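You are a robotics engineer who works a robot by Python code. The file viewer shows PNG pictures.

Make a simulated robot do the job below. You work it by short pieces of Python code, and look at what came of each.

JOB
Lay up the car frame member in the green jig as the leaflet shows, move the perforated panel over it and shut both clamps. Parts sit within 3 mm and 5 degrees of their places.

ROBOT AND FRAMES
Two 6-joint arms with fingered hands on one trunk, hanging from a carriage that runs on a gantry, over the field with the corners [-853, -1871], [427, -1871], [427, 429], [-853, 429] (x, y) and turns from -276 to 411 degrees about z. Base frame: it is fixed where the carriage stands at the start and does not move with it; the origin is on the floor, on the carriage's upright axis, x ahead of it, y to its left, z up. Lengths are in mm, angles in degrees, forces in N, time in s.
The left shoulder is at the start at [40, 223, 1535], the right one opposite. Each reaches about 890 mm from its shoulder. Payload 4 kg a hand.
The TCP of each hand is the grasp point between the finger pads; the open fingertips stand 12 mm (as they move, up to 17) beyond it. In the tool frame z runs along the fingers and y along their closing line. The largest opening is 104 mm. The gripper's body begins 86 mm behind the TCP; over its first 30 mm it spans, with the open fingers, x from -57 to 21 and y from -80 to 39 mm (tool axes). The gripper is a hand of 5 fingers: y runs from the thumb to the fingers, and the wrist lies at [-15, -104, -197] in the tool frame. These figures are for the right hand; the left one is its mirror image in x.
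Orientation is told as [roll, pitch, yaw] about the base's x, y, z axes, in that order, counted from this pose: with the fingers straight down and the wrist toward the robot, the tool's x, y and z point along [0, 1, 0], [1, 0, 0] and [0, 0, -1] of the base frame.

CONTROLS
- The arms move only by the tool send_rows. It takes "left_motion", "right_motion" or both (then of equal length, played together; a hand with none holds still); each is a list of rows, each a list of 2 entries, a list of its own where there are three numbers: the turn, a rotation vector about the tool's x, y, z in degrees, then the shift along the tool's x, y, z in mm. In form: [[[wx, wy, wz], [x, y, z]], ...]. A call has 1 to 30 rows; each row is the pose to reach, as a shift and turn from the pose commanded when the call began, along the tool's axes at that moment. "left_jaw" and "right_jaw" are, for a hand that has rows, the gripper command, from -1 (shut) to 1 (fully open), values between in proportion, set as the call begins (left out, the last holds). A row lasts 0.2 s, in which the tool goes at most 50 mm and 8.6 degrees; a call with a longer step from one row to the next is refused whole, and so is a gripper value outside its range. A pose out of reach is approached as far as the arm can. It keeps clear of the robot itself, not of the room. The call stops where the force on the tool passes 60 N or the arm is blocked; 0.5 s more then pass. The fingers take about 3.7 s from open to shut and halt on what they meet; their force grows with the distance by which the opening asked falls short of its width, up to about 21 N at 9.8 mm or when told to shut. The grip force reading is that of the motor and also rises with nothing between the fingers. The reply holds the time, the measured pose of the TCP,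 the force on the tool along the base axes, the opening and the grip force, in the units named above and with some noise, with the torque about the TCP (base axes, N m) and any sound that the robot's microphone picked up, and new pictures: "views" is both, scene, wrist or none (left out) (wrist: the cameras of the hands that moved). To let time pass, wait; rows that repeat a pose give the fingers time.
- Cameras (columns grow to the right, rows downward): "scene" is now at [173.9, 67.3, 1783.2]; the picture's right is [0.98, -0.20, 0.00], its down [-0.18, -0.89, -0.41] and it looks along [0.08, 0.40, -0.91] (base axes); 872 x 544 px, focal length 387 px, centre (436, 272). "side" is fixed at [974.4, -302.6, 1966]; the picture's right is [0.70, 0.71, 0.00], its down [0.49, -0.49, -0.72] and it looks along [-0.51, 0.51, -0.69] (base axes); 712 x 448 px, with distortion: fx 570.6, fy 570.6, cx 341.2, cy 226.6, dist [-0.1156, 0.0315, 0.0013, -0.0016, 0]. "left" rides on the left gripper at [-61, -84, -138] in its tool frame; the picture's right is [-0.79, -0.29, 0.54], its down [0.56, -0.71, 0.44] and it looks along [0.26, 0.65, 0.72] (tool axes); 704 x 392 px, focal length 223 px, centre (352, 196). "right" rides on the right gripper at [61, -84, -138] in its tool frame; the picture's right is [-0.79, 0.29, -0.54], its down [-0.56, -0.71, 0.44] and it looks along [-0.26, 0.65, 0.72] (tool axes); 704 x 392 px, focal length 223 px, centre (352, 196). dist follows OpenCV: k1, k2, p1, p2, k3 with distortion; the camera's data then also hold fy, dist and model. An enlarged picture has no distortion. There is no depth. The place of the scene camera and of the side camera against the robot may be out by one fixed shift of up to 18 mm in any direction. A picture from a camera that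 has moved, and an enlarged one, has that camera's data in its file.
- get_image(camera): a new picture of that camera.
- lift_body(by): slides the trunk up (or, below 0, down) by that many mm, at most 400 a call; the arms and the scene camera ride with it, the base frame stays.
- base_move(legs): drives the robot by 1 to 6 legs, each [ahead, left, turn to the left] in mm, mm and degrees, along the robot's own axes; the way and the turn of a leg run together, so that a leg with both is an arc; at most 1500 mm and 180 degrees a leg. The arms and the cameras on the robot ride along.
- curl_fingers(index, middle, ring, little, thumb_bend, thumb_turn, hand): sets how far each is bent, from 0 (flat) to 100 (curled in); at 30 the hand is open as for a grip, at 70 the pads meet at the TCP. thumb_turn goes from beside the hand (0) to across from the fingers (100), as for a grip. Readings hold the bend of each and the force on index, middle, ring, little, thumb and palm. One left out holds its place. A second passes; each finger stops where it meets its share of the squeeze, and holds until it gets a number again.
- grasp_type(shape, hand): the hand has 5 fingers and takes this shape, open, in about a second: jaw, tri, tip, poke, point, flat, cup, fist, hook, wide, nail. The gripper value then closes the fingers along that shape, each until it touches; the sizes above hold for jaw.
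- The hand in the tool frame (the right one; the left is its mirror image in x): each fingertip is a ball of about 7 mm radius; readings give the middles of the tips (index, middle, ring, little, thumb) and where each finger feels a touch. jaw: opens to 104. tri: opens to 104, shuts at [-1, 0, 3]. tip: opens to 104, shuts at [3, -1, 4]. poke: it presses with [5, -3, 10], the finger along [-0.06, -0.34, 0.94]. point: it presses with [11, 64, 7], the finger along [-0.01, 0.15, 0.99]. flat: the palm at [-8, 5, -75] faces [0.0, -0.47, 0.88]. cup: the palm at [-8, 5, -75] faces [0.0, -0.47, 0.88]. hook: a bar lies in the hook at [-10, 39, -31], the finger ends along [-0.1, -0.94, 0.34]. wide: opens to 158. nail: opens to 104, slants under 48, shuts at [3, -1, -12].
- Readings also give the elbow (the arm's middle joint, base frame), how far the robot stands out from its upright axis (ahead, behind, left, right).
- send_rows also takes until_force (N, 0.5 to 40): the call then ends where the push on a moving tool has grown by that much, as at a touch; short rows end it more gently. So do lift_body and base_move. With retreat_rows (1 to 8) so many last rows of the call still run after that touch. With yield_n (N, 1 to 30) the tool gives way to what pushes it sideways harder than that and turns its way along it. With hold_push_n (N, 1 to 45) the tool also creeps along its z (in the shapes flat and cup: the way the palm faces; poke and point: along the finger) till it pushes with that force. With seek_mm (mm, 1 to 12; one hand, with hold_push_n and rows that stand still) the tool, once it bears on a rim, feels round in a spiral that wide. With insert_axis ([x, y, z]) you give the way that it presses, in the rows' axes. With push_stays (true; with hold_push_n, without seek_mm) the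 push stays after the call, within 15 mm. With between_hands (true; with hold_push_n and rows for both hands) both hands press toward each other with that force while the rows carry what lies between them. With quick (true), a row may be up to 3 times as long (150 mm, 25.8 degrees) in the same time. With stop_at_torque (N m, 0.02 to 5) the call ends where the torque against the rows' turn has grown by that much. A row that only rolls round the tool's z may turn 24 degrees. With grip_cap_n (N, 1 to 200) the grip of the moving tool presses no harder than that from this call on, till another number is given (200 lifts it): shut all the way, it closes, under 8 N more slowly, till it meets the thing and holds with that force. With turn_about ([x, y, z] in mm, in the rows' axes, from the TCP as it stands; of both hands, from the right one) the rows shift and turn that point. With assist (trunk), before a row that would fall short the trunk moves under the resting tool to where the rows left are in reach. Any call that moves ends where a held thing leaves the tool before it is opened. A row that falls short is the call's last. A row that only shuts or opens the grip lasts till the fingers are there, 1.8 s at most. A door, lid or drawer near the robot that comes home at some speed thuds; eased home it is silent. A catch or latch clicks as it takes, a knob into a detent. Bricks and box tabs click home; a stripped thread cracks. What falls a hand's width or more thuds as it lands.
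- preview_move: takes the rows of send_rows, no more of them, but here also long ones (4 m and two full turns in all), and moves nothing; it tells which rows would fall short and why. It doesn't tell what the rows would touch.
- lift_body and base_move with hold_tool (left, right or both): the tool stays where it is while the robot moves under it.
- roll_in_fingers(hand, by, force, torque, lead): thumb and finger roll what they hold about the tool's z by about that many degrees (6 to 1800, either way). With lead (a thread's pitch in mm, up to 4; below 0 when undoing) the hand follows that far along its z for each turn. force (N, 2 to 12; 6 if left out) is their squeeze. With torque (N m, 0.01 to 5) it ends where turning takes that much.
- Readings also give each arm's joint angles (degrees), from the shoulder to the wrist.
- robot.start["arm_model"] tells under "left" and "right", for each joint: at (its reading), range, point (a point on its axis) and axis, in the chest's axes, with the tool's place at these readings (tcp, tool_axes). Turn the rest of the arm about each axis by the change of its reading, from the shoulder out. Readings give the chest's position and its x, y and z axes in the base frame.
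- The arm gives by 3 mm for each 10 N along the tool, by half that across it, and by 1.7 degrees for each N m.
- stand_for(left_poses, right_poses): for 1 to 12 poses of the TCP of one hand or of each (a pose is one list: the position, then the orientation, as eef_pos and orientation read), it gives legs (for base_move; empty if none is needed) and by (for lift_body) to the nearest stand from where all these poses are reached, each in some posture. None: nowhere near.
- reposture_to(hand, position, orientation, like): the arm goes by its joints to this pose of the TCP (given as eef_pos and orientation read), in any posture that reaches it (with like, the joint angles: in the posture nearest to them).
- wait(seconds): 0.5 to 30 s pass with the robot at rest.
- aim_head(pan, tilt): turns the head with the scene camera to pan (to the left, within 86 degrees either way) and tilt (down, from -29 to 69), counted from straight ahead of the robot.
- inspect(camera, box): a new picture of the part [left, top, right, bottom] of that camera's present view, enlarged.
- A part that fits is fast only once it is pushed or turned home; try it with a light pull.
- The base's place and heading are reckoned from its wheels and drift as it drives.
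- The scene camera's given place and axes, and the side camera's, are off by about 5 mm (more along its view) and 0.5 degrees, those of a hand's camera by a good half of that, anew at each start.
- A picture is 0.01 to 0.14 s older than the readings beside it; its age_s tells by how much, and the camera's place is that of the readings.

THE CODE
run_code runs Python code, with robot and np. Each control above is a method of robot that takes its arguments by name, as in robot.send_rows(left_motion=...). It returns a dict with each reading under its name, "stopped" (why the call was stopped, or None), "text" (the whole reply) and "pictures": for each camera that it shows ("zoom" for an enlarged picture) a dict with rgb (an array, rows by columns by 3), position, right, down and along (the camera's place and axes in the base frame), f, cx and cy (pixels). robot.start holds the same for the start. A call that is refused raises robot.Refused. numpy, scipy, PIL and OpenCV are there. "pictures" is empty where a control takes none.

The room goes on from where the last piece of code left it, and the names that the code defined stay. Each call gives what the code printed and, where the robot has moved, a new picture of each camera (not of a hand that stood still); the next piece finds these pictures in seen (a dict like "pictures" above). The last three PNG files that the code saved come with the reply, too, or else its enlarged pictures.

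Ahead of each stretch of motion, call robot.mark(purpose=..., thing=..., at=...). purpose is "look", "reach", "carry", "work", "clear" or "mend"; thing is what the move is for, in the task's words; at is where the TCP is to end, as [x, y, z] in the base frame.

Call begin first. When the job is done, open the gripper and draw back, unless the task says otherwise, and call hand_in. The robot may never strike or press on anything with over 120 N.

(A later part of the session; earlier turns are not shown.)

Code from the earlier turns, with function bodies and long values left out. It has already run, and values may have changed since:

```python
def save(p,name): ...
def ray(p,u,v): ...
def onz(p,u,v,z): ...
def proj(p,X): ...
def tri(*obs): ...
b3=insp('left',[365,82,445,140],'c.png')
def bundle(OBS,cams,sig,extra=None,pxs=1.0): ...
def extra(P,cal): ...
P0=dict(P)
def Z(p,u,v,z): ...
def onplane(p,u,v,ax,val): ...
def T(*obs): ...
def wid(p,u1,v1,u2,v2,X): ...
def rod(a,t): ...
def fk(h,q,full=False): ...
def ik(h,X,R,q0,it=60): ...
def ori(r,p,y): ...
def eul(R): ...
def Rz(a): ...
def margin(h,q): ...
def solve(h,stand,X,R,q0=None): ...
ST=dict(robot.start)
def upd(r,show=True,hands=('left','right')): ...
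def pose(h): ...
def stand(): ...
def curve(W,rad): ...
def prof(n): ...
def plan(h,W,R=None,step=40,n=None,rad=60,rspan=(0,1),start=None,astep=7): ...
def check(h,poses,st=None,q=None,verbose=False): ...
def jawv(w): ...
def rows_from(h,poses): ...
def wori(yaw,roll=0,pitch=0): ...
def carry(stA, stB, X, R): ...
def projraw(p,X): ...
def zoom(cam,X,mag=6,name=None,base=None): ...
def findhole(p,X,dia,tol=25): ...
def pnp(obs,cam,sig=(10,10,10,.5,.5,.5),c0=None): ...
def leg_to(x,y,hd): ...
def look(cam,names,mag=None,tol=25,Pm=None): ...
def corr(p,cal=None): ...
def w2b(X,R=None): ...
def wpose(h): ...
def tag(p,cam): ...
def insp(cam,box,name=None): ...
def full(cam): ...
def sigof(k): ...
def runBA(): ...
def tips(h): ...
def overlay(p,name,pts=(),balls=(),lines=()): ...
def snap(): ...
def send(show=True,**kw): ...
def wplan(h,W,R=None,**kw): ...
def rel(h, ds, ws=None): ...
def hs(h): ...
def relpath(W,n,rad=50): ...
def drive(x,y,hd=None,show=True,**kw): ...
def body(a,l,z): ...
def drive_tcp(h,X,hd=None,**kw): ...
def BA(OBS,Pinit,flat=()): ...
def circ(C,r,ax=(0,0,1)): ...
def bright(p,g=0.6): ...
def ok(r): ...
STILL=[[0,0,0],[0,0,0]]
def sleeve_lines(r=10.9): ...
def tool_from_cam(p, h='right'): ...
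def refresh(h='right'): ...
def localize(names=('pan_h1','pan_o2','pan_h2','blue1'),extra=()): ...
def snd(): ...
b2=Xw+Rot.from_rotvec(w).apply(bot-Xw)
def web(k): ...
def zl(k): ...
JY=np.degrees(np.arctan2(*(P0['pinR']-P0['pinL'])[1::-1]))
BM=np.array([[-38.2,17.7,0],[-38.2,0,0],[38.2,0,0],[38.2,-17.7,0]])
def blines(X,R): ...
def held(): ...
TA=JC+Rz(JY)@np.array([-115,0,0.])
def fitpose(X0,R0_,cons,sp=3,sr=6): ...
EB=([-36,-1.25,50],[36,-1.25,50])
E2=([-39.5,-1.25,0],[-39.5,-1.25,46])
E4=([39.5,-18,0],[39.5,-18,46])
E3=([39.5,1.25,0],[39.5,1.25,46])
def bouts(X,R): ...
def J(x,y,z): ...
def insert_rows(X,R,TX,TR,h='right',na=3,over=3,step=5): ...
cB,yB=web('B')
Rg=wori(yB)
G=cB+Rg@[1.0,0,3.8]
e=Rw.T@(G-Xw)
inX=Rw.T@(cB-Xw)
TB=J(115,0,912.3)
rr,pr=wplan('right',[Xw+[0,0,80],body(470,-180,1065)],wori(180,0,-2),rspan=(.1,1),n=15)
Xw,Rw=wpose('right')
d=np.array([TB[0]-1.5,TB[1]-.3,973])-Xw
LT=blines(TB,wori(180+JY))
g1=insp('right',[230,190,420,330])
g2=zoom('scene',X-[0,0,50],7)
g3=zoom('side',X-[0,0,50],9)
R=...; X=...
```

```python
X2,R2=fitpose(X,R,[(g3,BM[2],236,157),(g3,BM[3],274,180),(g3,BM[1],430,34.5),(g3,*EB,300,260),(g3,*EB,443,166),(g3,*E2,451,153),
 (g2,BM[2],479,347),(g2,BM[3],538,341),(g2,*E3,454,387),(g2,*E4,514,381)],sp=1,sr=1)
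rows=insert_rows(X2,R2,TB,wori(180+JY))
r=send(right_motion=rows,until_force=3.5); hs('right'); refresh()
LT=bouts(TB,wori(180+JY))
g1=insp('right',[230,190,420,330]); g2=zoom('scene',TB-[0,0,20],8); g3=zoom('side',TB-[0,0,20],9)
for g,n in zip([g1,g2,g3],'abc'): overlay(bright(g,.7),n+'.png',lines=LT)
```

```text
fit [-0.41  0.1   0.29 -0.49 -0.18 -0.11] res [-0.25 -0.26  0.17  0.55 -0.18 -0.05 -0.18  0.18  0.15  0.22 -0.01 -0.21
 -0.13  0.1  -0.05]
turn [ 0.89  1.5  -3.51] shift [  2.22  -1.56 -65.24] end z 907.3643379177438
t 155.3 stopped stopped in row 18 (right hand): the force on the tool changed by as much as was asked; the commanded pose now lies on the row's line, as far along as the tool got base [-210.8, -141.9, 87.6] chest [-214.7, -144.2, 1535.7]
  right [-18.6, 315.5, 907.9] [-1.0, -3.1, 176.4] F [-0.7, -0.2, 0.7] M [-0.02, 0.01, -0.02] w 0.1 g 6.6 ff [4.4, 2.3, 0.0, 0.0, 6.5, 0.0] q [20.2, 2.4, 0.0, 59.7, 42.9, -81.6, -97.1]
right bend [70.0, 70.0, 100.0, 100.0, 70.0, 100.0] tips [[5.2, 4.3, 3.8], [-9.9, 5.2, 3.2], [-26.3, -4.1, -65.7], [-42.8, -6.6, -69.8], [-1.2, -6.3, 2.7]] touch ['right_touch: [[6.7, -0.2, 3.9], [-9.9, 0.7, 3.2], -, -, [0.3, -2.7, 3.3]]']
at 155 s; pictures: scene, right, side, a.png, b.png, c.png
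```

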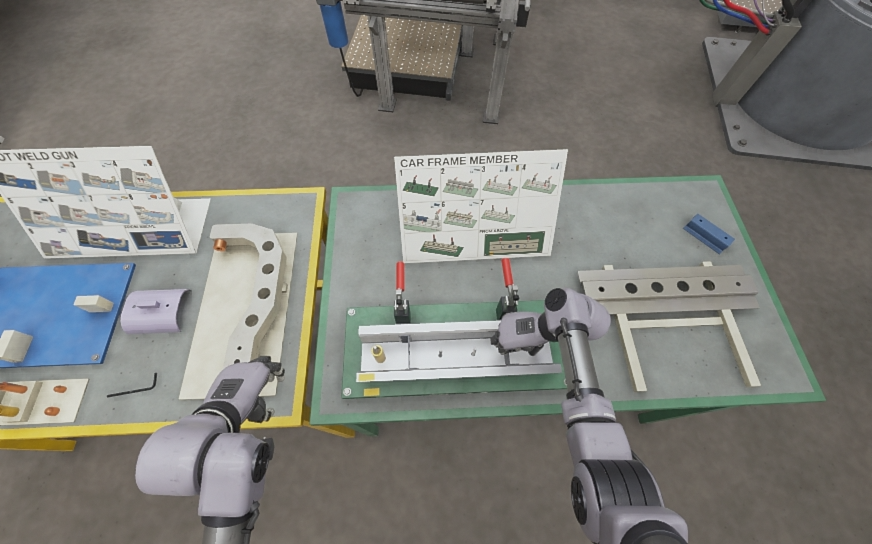

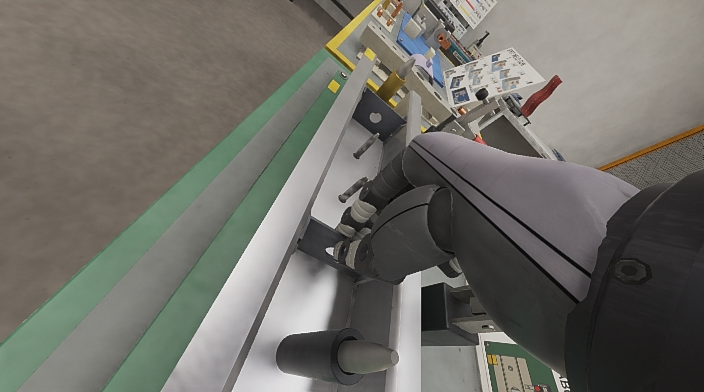

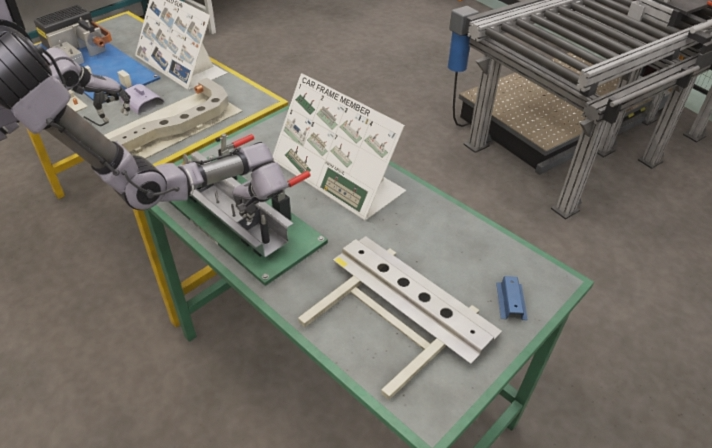

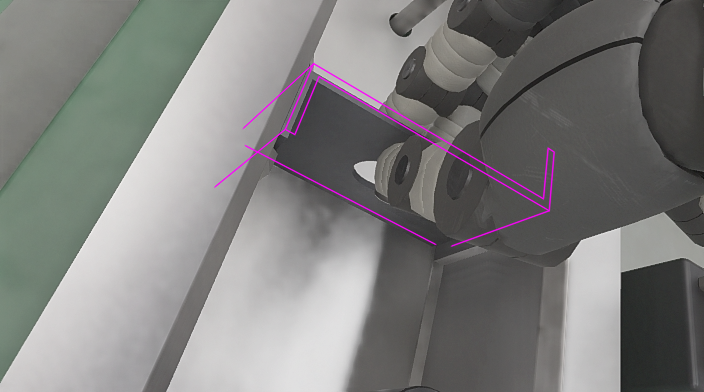

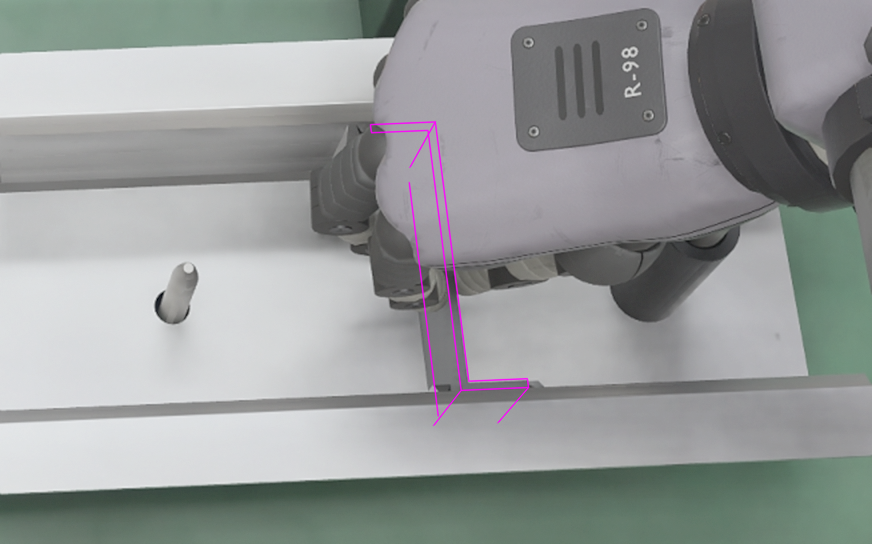

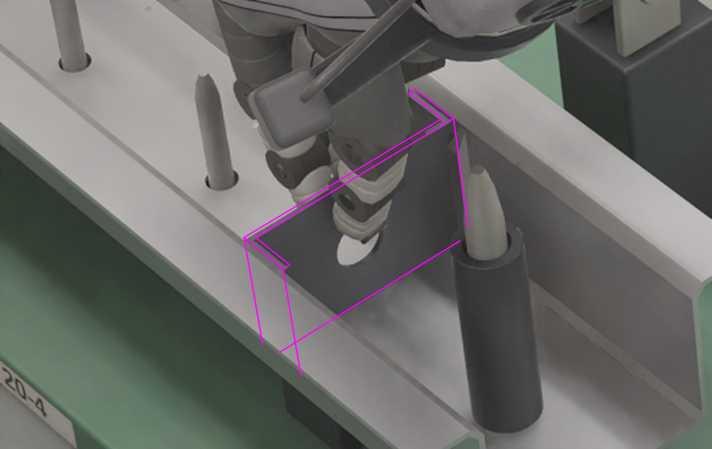

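```python
robot.mark(purpose='clear',thing='second bulkhead',at=body(460,-310,1000).tolist())
r=ok(send(right_motion=[STILL],right_jaw=jawv(14))); hs('right')
Xw=wpose('right')[0]
cU=(P0['blue1']+P0['blue2'])/2; dU=P0['blue2']-P0['blue1']; yU=np.degrees(np.arctan2(dU[1],dU[0]))+90; print(cU,yU)
rr,pr=wplan('right',[[Xw[0],Xw[1],1005],body(460,-310,1005)],wori(100),rspan=(.25,1),rad=30,astep=8.3); q=check('right',pr)
check('right',wplan('right',[body(460,-310,845)],wori(31),start=pr[-1])[1],q=q)
r=ok(send(right_motion=rr,right_jaw=jawv(14)))
robot.mark(purpose='reach',thing='blue bracket',at=[float(cU[0]),float(cU[1]),847])
upd(robot.grasp_type(shape='tip',hand='right'),hands=['right']); hs('right')
r=ok(drive_tcp('right',cU)); print(refresh())
localize(names=('pan_h1','pan_o2','blue1','blue2'))
overlay(bright(zoom('side',TB,9),.7),'b.png',lines=LT)
```

```text
t 156.9 stopped None base [-210.8, -141.9, 87.6] chest [-214.7, -144.2, 1535.7]
  right [-17.8, 317.4, 906.4] [-1.0, -3.1, 176.4] F [0.3, -0.2, 0.4] M [-0.03, -0.02, 0.0] w 14.2 g 0.0 ff [0.0, 0.0, 0.0, 0.0, 0.0, 0.0] q [20.4, 2.5, 0.0, 59.4, 43.0, -81.5, -97.2]
right bend [64.0, 65.0, 95.0, 96.0, 64.0, 100.0] tips [[6.7, 16.2, 3.9], [-9.7, 13.4, 3.9], [-26.0, -7.3, -55.6], [-41.6, -9.7, -62.1], [-0.1, -15.7, 2.7]] touch ['right_mean force: [-0.21, -0.19, 0.38]']
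[633.96 656.45 849.39] 40.272107081676346
right ok True rows 15 max dq 9.0 margin 25.0 min|j6| 61.4 end [ -3.81  11.44   0.   101.84  18.41 -61.37 -11.37]
right ok True rows 13 max dq 11.2 margin 19.6 min|j6| 43.6 end [  8.9   -3.43   0.    47.36 -50.4  -45.73  89.62]
t 160.4 stopped None base [-210.8, -141.9, 87.6] chest [-214.7, -144.2, 1535.7]
  right [118.8, 303.9, 1004.7] [0.3, 0.0, 99.9] F [-0.1, 0.4, 0.0] M [0.0, 0.03, 0.05] w 14.3 g 0.1 ff [0.0, 0.1, 0.0, 0.0, 0.0, 0.0] q [-3.5, 12.4, 0.0, 101.5, 19.4, -61.4, -11.0]
t 161.3 stopped None base [-210.8, -141.9, 87.6] chest [-214.7, -144.2, 1535.7]
  right [118.4, 303.9, 1004.7] [0.2, 0.0, 100.0] F [-0.4, 0.6, 0.7] M [-0.02, 0.0, 0.02] w 98.3 g 0.1 ff [0.0, 0.0, 0.1, 0.0, 0.1, 0.0] q [-3.5, 12.3, 0.0, 101.5, 19.4, -61.4, -11.1]
right bend [31.0, 91.0, 95.0, 96.0, 34.0, 98.0] tips [[10.9, 57.3, 2.4], [-9.1, -3.1, -44.4], [-25.2, -7.4, -55.0], [-41.6, -9.7, -62.1], [0.0, -58.4, 1.8]] touch []
t 165.0 stopped None base [299.2, 213.3, 87.7] chest [297.4, 212.5, 1534.4]
  left [30.6, 564.2, 1078.7] [-0.3, -0.1, 87.4] F [-0.3, 0.4, 0.1] M [0.02, 0.01, 0.0] w 43.6 g 0.0 ff [0.0, 0.0, 0.0, 0.0, 0.0, 0.0] q [-23.5, 4.1, 0.0, 131.6, 2.4, -70.9, 2.8]
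  right [629.3, 660.7, 1004.7] [0.2, 0.0, 100.0] F [0.3, -0.6, 0.7] M [0.0, 0.03, 0.0] w 98.1 g 0.2 ff [0.1, 0.0, 0.1, 0.0, 0.0, 0.0] q [-3.6, 12.3, 0.0, 101.5, 19.4, -61.3, -11.1]
([631.3, 659.3, 1004.5], [0.16, 0.03, 100.02])
scene pan_h1 [ 1.16 -0.39  0.  ]
scene pan_o2 [ 1.29 -0.4   0.  ]
scene blue1 [ 1.07 -0.34  0.  ]
scene blue2 [ 1.   -0.35  0.  ]
drift [-0.79  0.13 -0.01] []
at 166 s; pictures: scene, right, left, side, b.png
```

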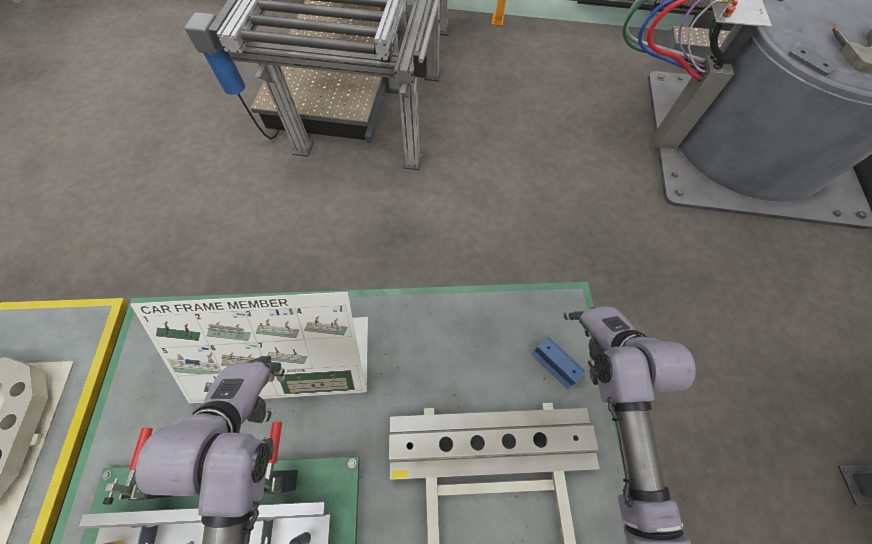

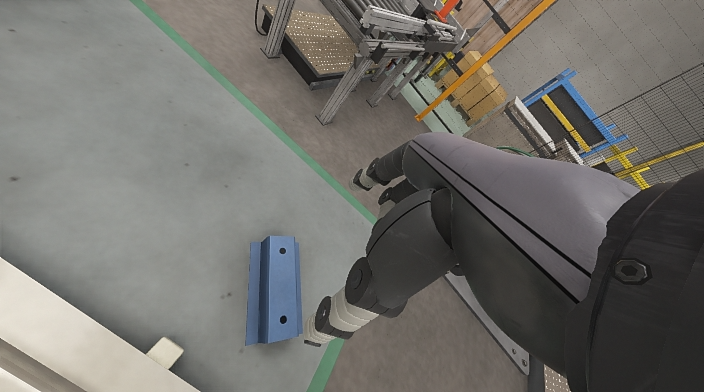

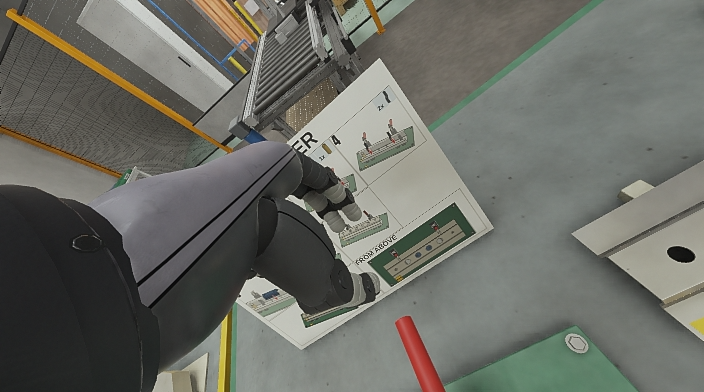

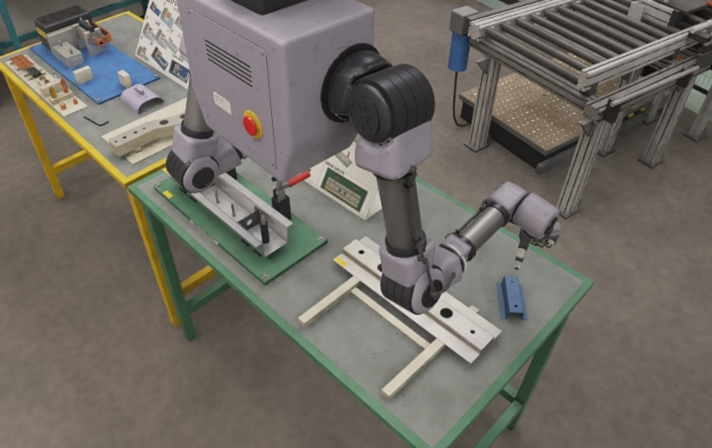

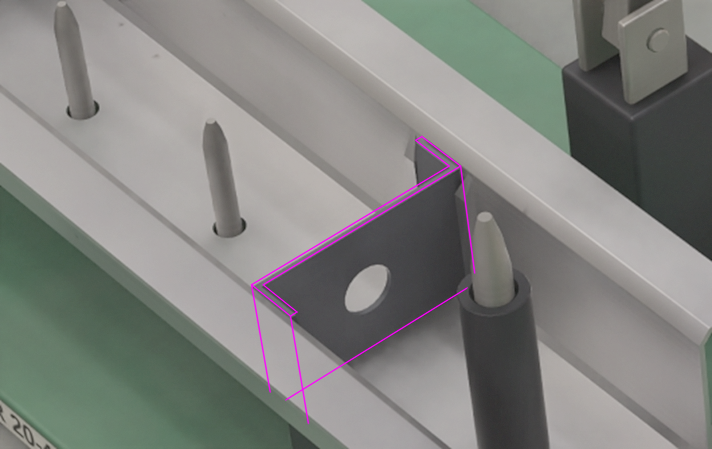

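```python
cU=(P0['blue1']+P0['blue2'])/2; RU=wori(yU)
def sect(p,u,v,xv):
    o,d=ray(corr(p),u+.5,v+.5); o=RU.T@(o-cU); d=RU.T@d; return o+d*(xv-o[0])/d[0]
print([sect(b3,u,v,60) for u,v in [(219,307),(297,306),(304,311),(334,351),(337,355),(368,356),(215,313),(239,350),(212,356)]])
print([sect(b2,u,v,-60) for u,v in [(335,341),(442,347),(328,347),(308,390),(449,354),(438,400)]])
Rg=wori(yU-9.3); G=cU-[0,0,7.2]-Rg@[3.75,-.3,3.4]; print(G)
rr,pr=wplan('right',[G+[0,0,60],G],Rg,n=14,rspan=(0,.85)); check('right',pr)
r=ok(send(right_motion=rr,right_jaw=jawv(52))); hs('right'); refresh()
Xw,Rw=wpose('right'); e=Rw.T@(G-Xw); print('err in tool',e)
def ulines(X,R):
    s=[(-34,28),(-19,28),(-19,2.7),(-16.3,0),(16.3,0),(19,2.7),(19,28),(34,28)]
    return [[X+R@[x,y,z] for y,z in s] for x in(-60,60)]+[[X+R@[x,y,z] for x in(-60,60)] for y,z in [s[0],s[3],s[4],s[7]]]+[circ(X+R@[x,0,0],4.5,R[:,2]) for x in(-40,40)]
print([RU.T@(t-cU) for t in tips('right')[[0,4]]])
overlay(bright(insp('right',[240,150,460,340])),'a.png',lines=ulines(cU,RU),balls=tips('right')[[0,4]]); overlay(bright(zoom('side',cU,8)),'b.png',balls=tips('right')[[0,4]])
```

```text
[array([60.  , 15.53, -0.44]), array([ 60.  , -17.63,   0.41]), array([ 60.  , -19.25,   3.2 ]), array([ 60.  , -21.75,  25.69]), array([ 60.  , -22.01,  28.01]), array([ 60.  , -34.49,  28.71]), array([60.  , 19.04,  2.83]), array([60.  , 19.32, 24.54]), array([60.  , 33.74, 28.04])]
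Traceback (most recent call last):
  File "code73", line 6, in <module>
    print([sect(b2,u,v,-60) for u,v in [(335,341),(442,347),(328,347),(308,390),(449,354),(438,400)]])
           ~~~~^^^^^^^^^^^^
  File "code73", line 4, in sect
    o,d=ray(corr(p),u+.5,v+.5); o=RU.T@(o-cU); d=RU.T@d; return o+d*(xv-o[0])/d[0]
            ~~~~^^^
  File "code25", line 13, in corr
    R=np.array([p['right'],p['down'],p['along']]).T; X=np.array(p['position'],float)
                ~^^^^^^^^^
IndexError: only integers, slices (`:`), ellipsis (`...`), numpy.newaxis (`None`) and integer or boolean arrays are valid indices
at 166 s; pictures: none, as the robot has not moved
```

```python
Rg=wori(yU-9.2); G=cU-[0,0,7.5]-Rg@[3.75,-.3,3.4]; print(G)
rr,pr=wplan('right',[G+[0,0,60],G],Rg,n=14,rspan=(0,.85)); check('right',pr)
r=ok(send(right_motion=rr,right_jaw=jawv(52))); hs('right'); refresh()
Xw,Rw=wpose('right'); e=Rw.T@(G-Xw); print('err in tool',e)
def ulines(X,R):
    s=[(-34,28),(-20.5,28),(-19.2,2.7),(-16.5,0),(16.5,0),(19.2,2.7),(20.5,28),(34,28)]
    return [[X+R@[x,y,z] for y,z in s] for x in(-60,60)]+[[X+R@[x,y,z] for x in(-60,60)] for y,z in [s[0],s[3],s[4],s[7]]]+[circ(X+R@[x,0,0],4.5,R[:,2]) for x in(-40,40)]
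print([RU.T@(t-cU) for t in tips('right')[[0,4]]])
g1=insp('right',[240,150,460,340]); overlay(bright(g1),'a.png',lines=ulines(cU,RU),balls=tips('right')[[0,4]]); overlay(bright(zoom('side',cU,8)),'b.png',balls=tips('right')[[0,4]])
```

```text
[636.15 653.39 845.29]
right ok True rows 14 max dq 10.8 margin 20.0 min|j6| 45.9 end [  7.4   -2.55   0.    49.83 -48.62 -45.9   87.98]
t 171.2 stopped None base [299.5, 213.6, 87.7] chest [297.6, 212.7, 1534.4]
  right [635.3, 654.4, 845.9] [0.2, 0.1, 31.1] F [1.0, -0.6, -0.4] M [0.03, 0.01, 0.03] w 50.5 g 0.0 ff [0.1, 0.1, 0.0, 0.0, 0.1, 0.0] q [7.8, -2.5, 0.0, 49.3, -48.5, -45.7, 88.1]
right bend [51.0, 93.0, 95.0, 96.0, 50.0, 100.0] tips [[8.7, 32.9, 5.5], [-10.1, -3.0, -47.3], [-25.2, -7.4, -55.0], [-41.6, -9.7, -62.1], [0.0, -34.8, 3.9]] touch []
err in tool [-0.51  1.88 -0.8 ]
[array([ 0.35, 31.79, 10.45]), array([  2.66, -36.43,   8.73])]
at 171 s; pictures: scene, right, side, a.png, b.png
```

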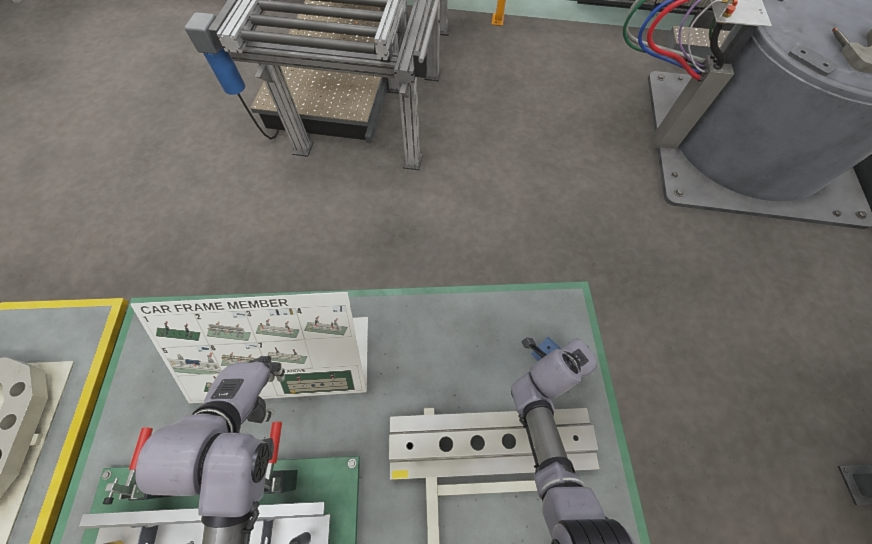

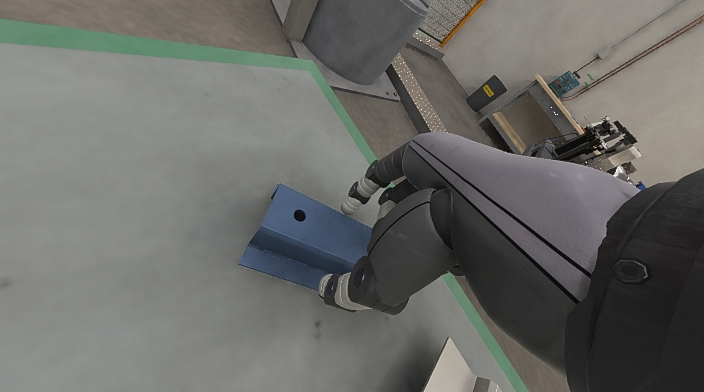

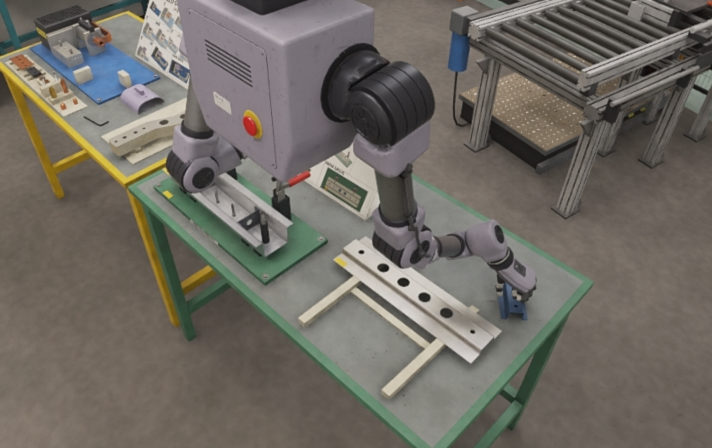

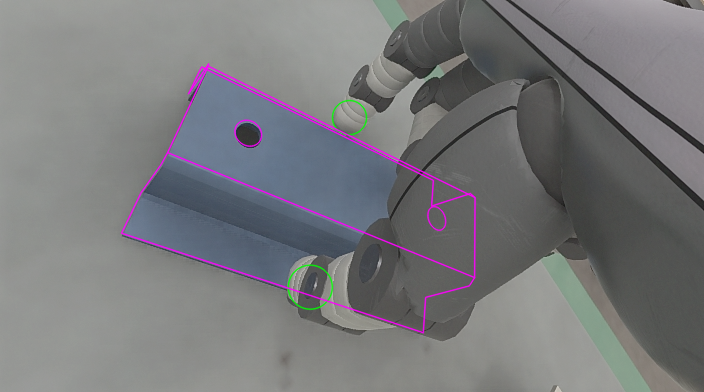

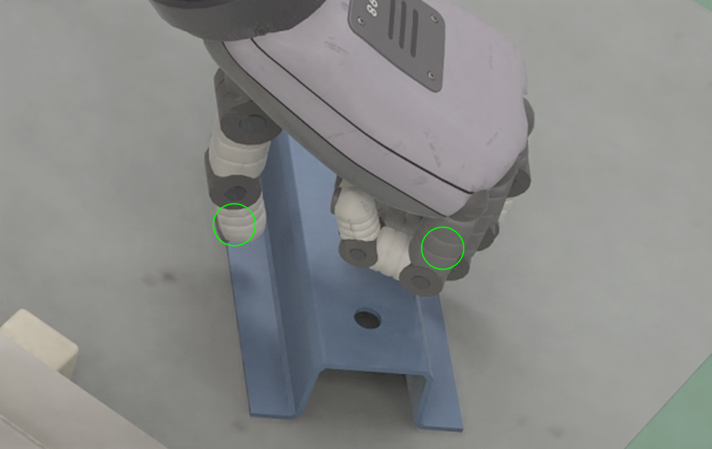

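```python
r=ok(send(right_motion=[[[0,0,0],[-.6,1.3,-1.2]]]*6,right_jaw=-1,grip_cap_n=7)); hs('right'); refresh()
Xw,Rw=wpose('right'); inX=Rw.T@(cU-Xw); inR=Rw.T@RU; print(inX,[RU.T@(t-cU) for t in tips('right')[[0,4]]])
assert ST['right_finger forces'][4]>4.5
BOX=[220,150,440,320]
overlay(bright(insp('right',BOX)),'a.png',lines=ulines(*held()))
TU=J(0,0,892.3)
robot.mark(purpose='carry',thing='blue bracket',at=[float(TU[0]),float(TU[1]),900])
r=ok(send(right_motion=rel('right',[[0,0,2],[0,0,4],[0,0,6],[0,0,8],[0,0,10]]))); hs('right'); refresh()
overlay(bright(insp('right',BOX)),'b.png',lines=ulines(*held())); overlay(bright(zoom('side',cU,8)),'c.png',lines=ulines(*held()))
```

```text
t 172.9 stopped None base [299.5, 213.6, 87.7] chest [297.6, 212.7, 1534.4]
  right [637.4, 654.3, 846.7] [0.2, 0.1, 31.1] F [0.5, -0.3, -0.1] M [0.0, -0.04, 0.0] w 32.4 g 7.3 ff [7.4, 0.0, 0.0, 0.0, 7.0, 0.0] q [7.7, -2.3, 0.0, 49.8, -48.1, -45.8, 87.7]
right bend [59.0, 97.0, 99.0, 99.0, 56.0, 100.0] tips [[6.6, 21.3, 3.7], [-10.1, -4.2, -53.1], [-26.3, -7.1, -61.1], [-41.7, -9.6, -66.6], [-0.3, -26.1, 3.3]] touch ['right_mean force: [0.13, 0.15, 0.2]', 'right_touch: [[7.2, 15.9, 4.9], -, -, -, [-0.2, -21.0, 2.3]]']
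[ 3.36 -0.94 -3.98] [array([-0.34, 22.46,  7.71]), array([  0.46, -25.43,   7.24])]
t 174.2 stopped None base [299.5, 213.6, 87.7] chest [297.5, 212.6, 1534.4]
  right [636.4, 653.9, 856.1] [0.2, 0.1, 31.1] F [0.3, 0.3, -1.7] M [-0.01, 0.0, 0.0] w 32.6 g 6.7 ff [7.0, 0.0, 0.0, 0.0, 6.9, 0.1] q [6.7, -2.6, 0.0, 53.3, -46.6, -47.6, 85.2]
right bend [59.0, 100.0, 100.0, 100.0, 56.0, 100.0] tips [[6.6, 21.3, 3.7], [-9.6, -2.9, -59.0], [-26.8, -5.2, -64.4], [-43.1, -8.2, -70.0], [-0.3, -26.1, 3.3]] touch ['right_touch: [[7.4, 15.8, 4.7], -, -, -, [1.2, -20.7, 3.4]]']
at 174 s; pictures: scene, right, side, a.png, b.png, c.png
```

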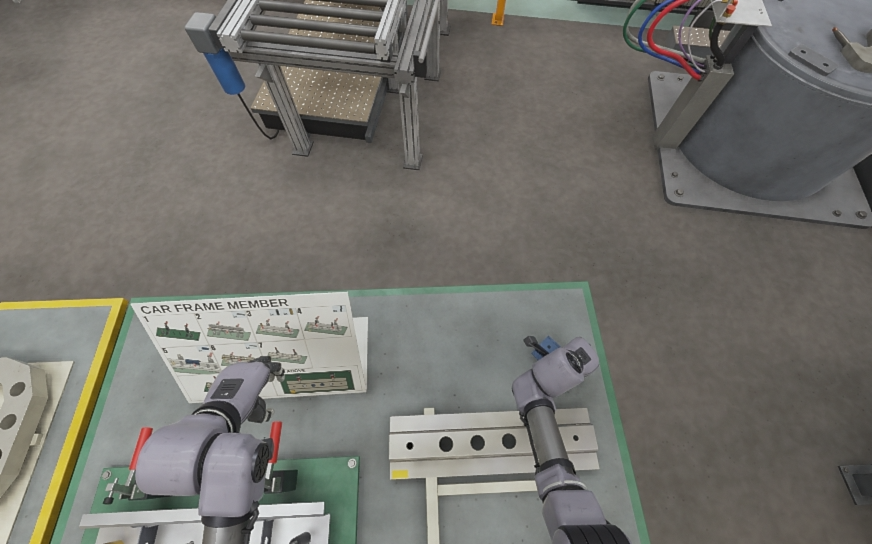

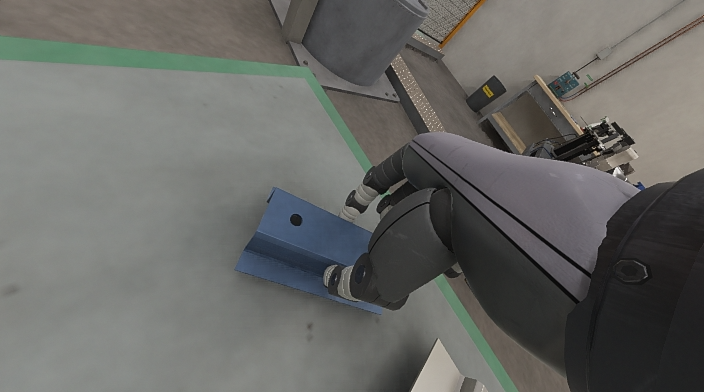

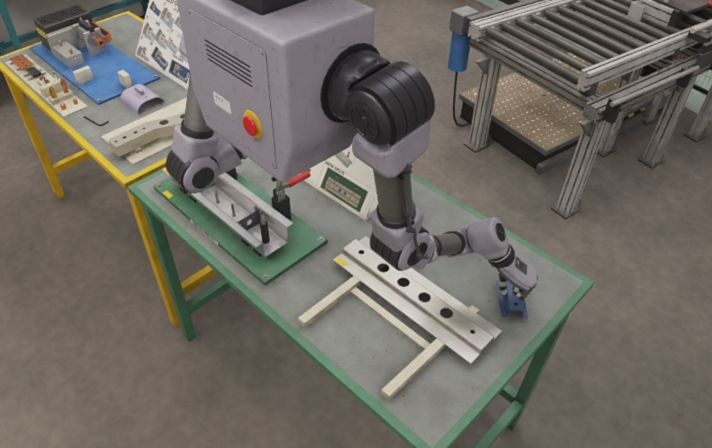

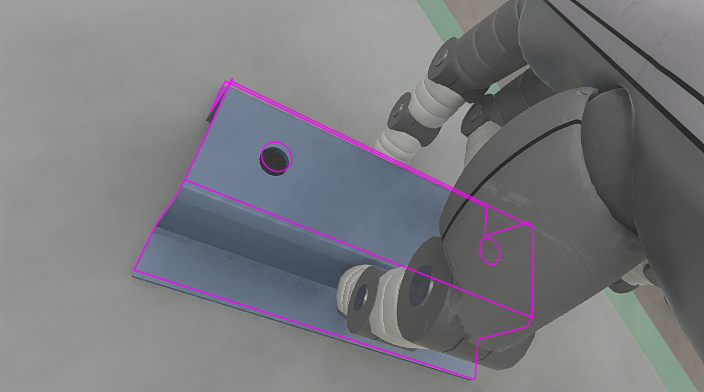

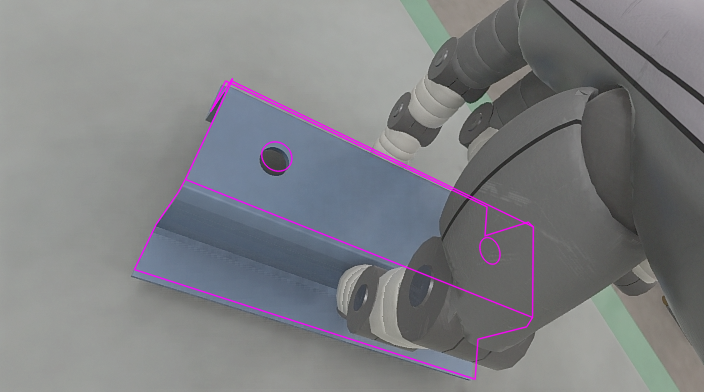

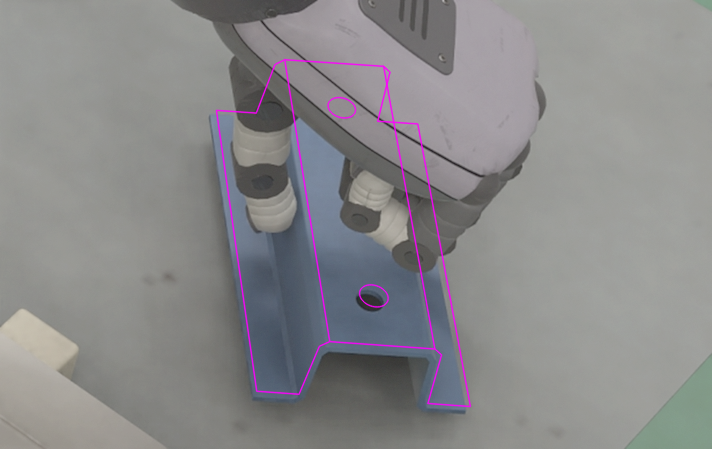

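```python
inX=inX+[-.3,-1.3,0]
Xw=wpose('right')[0]; RT=wori(90+JY)
rr,pr=wplan('right',[Xw+[0,0,80],body(470,-255,1048)],RT@inR.T,rspan=(.05,1),n=14); check('right',pr)
r=ok(send(right_motion=rr)); hs('right'); refresh()
assert ST['right_finger forces'][4]>5 and ST['right_grip_width']>30
r=ok(drive_tcp('right',TU+[3,1.5,0],show=False)); refresh(); hs('right')
assert ST['right_finger forces'][4]>5 and ST['right_grip_width']>30
X,R=held(); d=np.array([TU[0],TU[1],958])-X
r=ok(send(right_motion=rel('right',relpath([d],7)))); hs('right'); refresh()
X,R=held()
g1=insp('right',BOX); g2=zoom('scene',X-[0,0,30],7); g3=zoom('side',X-[0,0,30],7.5); g4=zoom('left',X-[0,0,30],4)
for g,n in zip([g1,g2,g3],'abc'): overlay(bright(g,.7),n+'.png',pts=[P0['spL'],P0['spR']])
```

```text
right ok True rows 14 max dq 8.3 margin 17.7 min|j6| 48.8 end [ -1.49  -5.33   0.   106.59  -8.71 -68.26   5.5 ]
t 177.4 stopped None base [299.5, 213.6, 87.7] chest [297.5, 212.6, 1534.4]
  right [574.0, 673.9, 1048.0] [-0.1, 0.2, 81.0] F [-0.2, 0.2, -2.0] M [0.01, 0.02, 0.01] w 32.6 g 6.7 ff [6.9, 0.1, 0.1, 0.1, 6.9, 0.0] q [-1.1, -5.0, 0.0, 106.2, -8.5, -68.4, 5.4]
right bend [59.0, 100.0, 100.0, 100.0, 56.0, 100.0] tips [[6.6, 21.3, 3.7], [-9.6, -2.9, -59.0], [-26.8, -5.2, -64.4], [-43.1, -8.2, -70.0], [-0.3, -26.1, 3.3]] touch ['right_touch: [[7.0, 15.7, 5.4], -, -, -, [0.8, -20.5, 2.5]]']
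right bend [59.0, 100.0, 100.0, 100.0, 56.0, 100.0] tips [[6.6, 21.3, 3.7], [-9.6, -2.9, -59.0], [-26.7, -4.3, -65.3], [-43.0, -7.0, -70.8], [-0.3, -26.1, 3.3]] touch ['right_touch: [[7.4, 16.3, 4.9], -, -, -, [1.0, -20.6, 2.9]]']
t 183.5 stopped None base [-408.5, -141.8, 87.8] chest [-408.2, -141.9, 1534.5]
  right [-128.7, 320.5, 954.1] [0.0, 0.2, 81.1] F [0.6, -0.3, -1.9] M [-0.01, 0.0, 0.03] w 32.6 g 7.4 ff [7.0, 0.0, 0.0, 0.1, 7.1, 0.0] q [-1.7, -3.1, 0.0, 89.2, -8.3, -51.0, 8.7]
right bend [59.0, 100.0, 100.0, 100.0, 57.0, 100.0] tips [[6.6, 21.3, 3.7], [-9.6, -2.9, -59.0], [-26.7, -4.3, -65.3], [-43.0, -7.0, -70.8], [-0.3, -26.1, 3.3]] touch ['right_touch: [[6.9, 15.8, 4.8], -, -, -, [1.1, -21.8, 3.2]]']
at 183 s; pictures: scene, right, left, side, a.png, b.png, c.png
```

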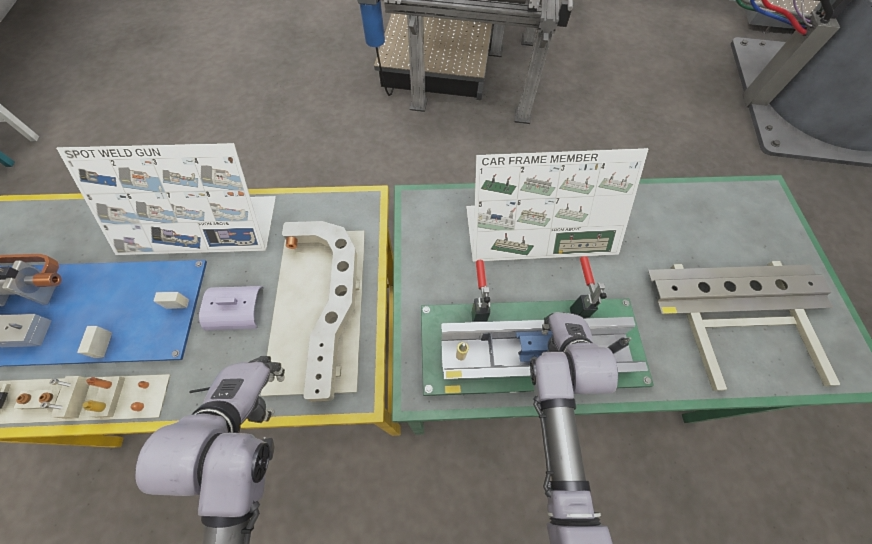

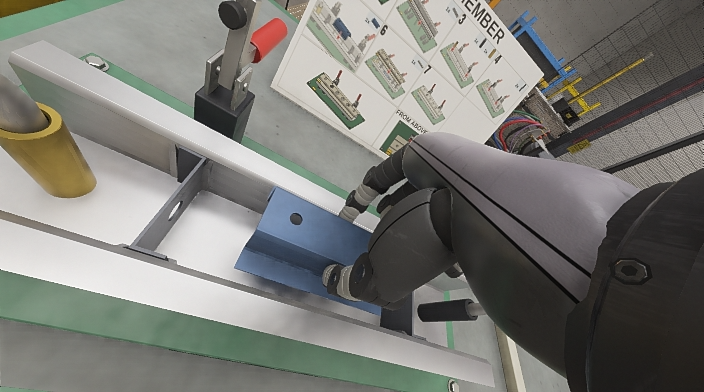

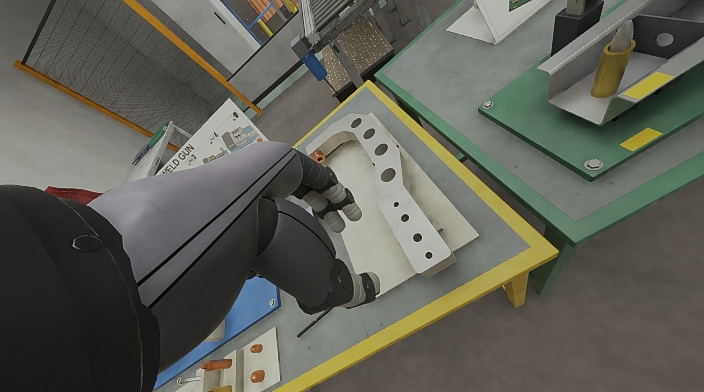

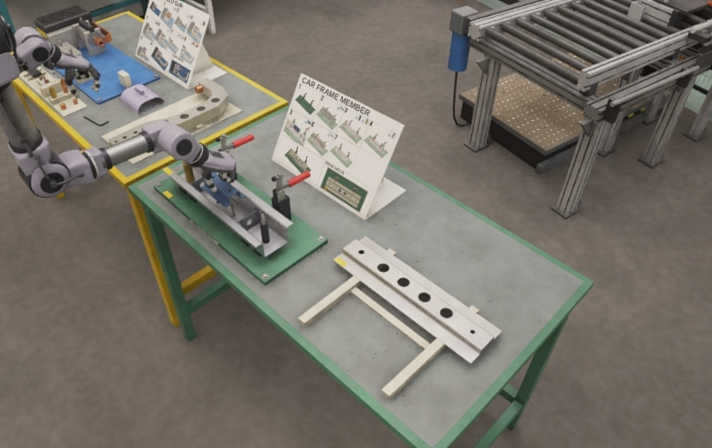

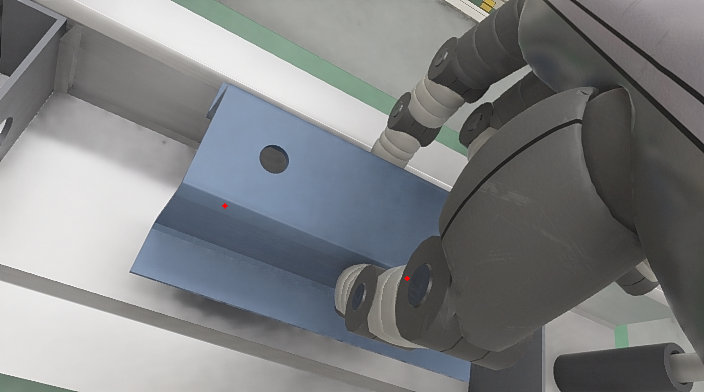

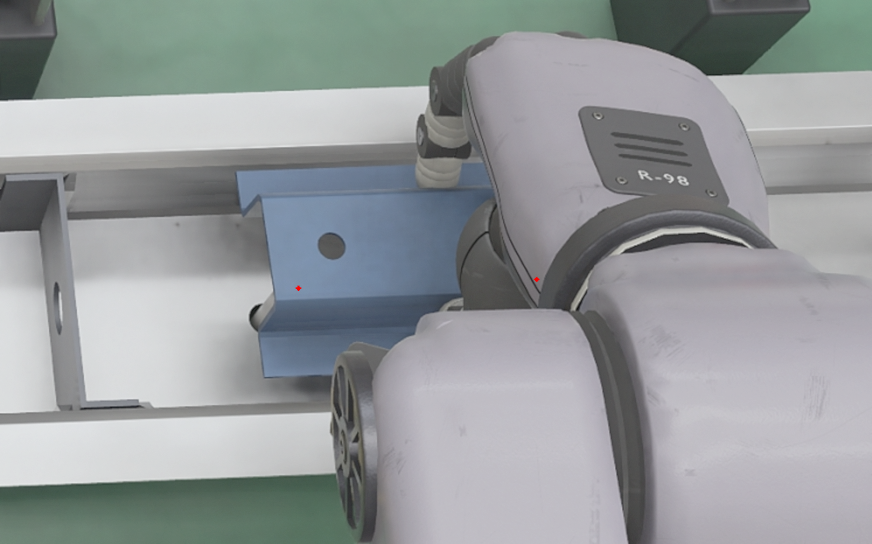

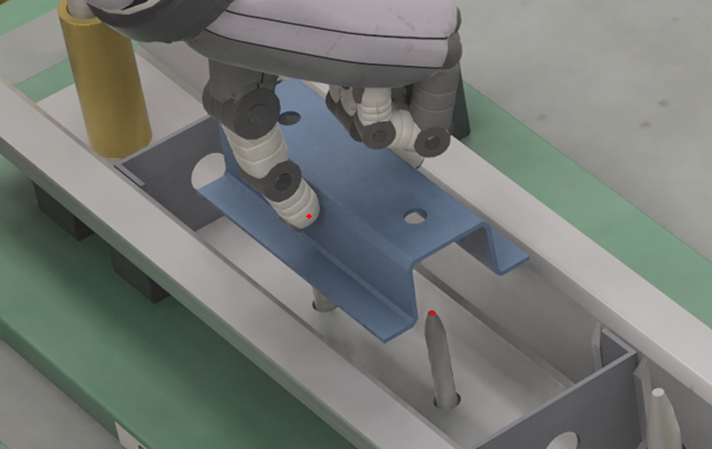

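```python
g5=zoom('scene',P0['pinL'],9); 
localize(names=('pan_h1','pan_o1','pan_o2','pan_o4'),extra=[('spR',g3,431.5,314)])
X,R=held()
NE=([60,-34,28],[-60,-34,28]); FE=([60,34,28],[-60,34,28])
cons=[(g3,[40,0,0],288.5,118),(g3,[-40,0,0],414,216.5),(g3,NE[1],386,338),(g3,NE[0],198,191),(g3,FE[1],529,256),
(g2,[40,0,0],331,246),(g2,FE[0],236.5,171),(g2,NE[0],263.5,376),(g2,*FE,482,163.5),
(g1,[40,0,0],274,159),(g1,NE[0],131,271),(g1,*NE,468,378)]
X,R=fitpose(X,R,cons); print(X,eul(R),TU)
X2,R2=fitpose(X,R,cons[:9],sp=1,sr=1); print(X2,eul(R2),X2+R2@[40,0,0],X2+R2@[-40,0,0],P0['spL'],P0['spR'])
overlay(g5,'a.png',pts=[P0['pinL'],P0['j_BL']])
for g,n in zip([g2,g3],'bc'): overlay(bright(g,.7),n+'.png',pts=[P0['spL'],P0['spR']],lines=ulines(X2,R2))
```

```text
scene pan_h1 [-1.32  0.83  0.  ]
scene pan_o1 [-1.28  0.86  0.  ]
scene pan_o2 [-1.24  0.83  0.  ]
scene pan_o4 [-1.36  0.68  0.  ]
drift [ 0.52 -0.88  0.01] [('spR', 0.4)]
fit [-0.5   1.89 -1.28  0.17  0.31 -0.22] res [-0.16  0.57  0.11 -0.17 -1.18  0.84 -0.69  0.32 -0.18 -0.09 -0.06  0.11
 -0.04  0.16  0.34  0.33  0.37  0.22 -1.32  0.37 -1.5   0.35]
[-131.32  316.26  957.  ] [ 0.03 -0.03 90.21] [-132.58  317.45  892.3 ]
fit [ 0.    0.28  0.06 -0.1   0.01 -0.06] res [ 0.09  0.38  0.3  -0.32 -1.08  0.67 -0.5   0.07 -0.03 -0.14 -0.09 -0.22
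 -0.04 -0.11  0.29  0.01  0.56]
[-131.32  316.54  957.06] [ 0.04  0.07 90.15] [-171.32  316.44  957.09] [-91.32 316.65 957.03] [-172.45  317.25  907.25] [-92.58 317.29 907.22]
at 183 s; pictures: a.png, b.png, c.png
```

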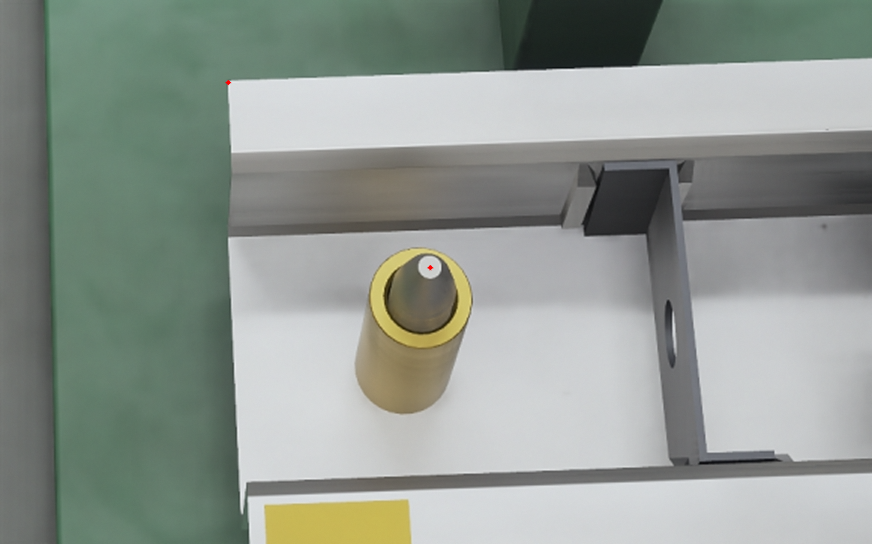

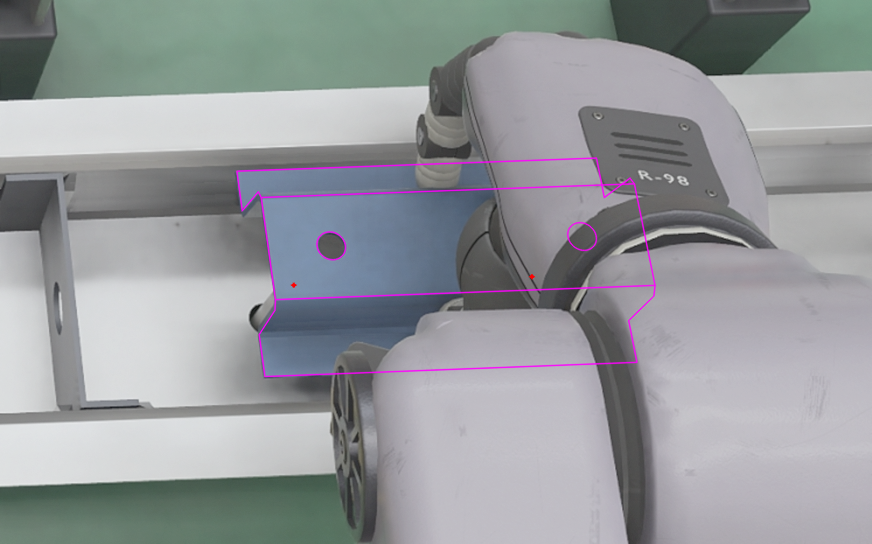

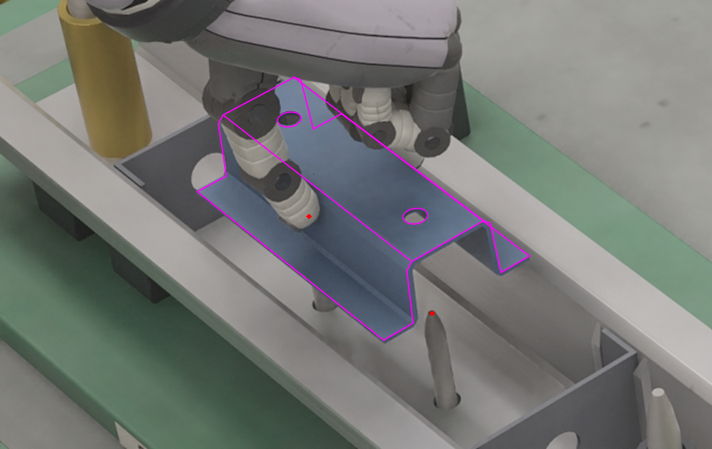

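```python
zs=list(np.linspace(-4,-44,9))+[-47,-50,-52,-54]
ds=[np.array([-1.2,.8,0])*min(1,(i+1)/3)+[0,0,z] for i,z in enumerate(zs)]
r=send(right_motion=rel('right',ds),until_force=2.5); hs('right'); refresh()
X=TU+[0,0,11]
g1=insp('right',BOX); g2=zoom('scene',X,8); g3=zoom('side',X,9)
for g,n in zip([g1,g2,g3],'abc'): overlay(bright(g,.7),n+'.png')
```

```text
t 186.9 stopped stopped in row 13 (right hand): the force on the tool changed by as much as was asked; the commanded pose now lies on the row's line, as far along as the tool got base [-408.5, -141.7, 87.8] chest [-408.2, -141.9, 1534.5]
  right [-130.3, 320.4, 902.3] [0.0, 0.2, 81.1] F [0.5, -0.5, -2.8] M [0.03, 0.0, -0.03] w 30.3 g 6.7 ff [8.3, 0.0, 0.0, 0.0, 7.2, 0.0] q [0.3, -2.9, 0.0, 76.7, -9.7, -40.6, 11.1]
right bend [59.0, 100.0, 100.0, 100.0, 57.0, 100.0] tips [[7.0, 21.3, 5.2], [-9.6, -2.9, -59.0], [-26.7, -4.3, -65.3], [-43.0, -7.0, -70.8], [-0.3, -26.1, 3.3]] touch ['right_touch: [[6.9, 16.2, 5.6], -, -, -, [1.5, -21.5, 2.9]]']
at 187 s; pictures: scene, right, side, a.png, b.png, c.png
```

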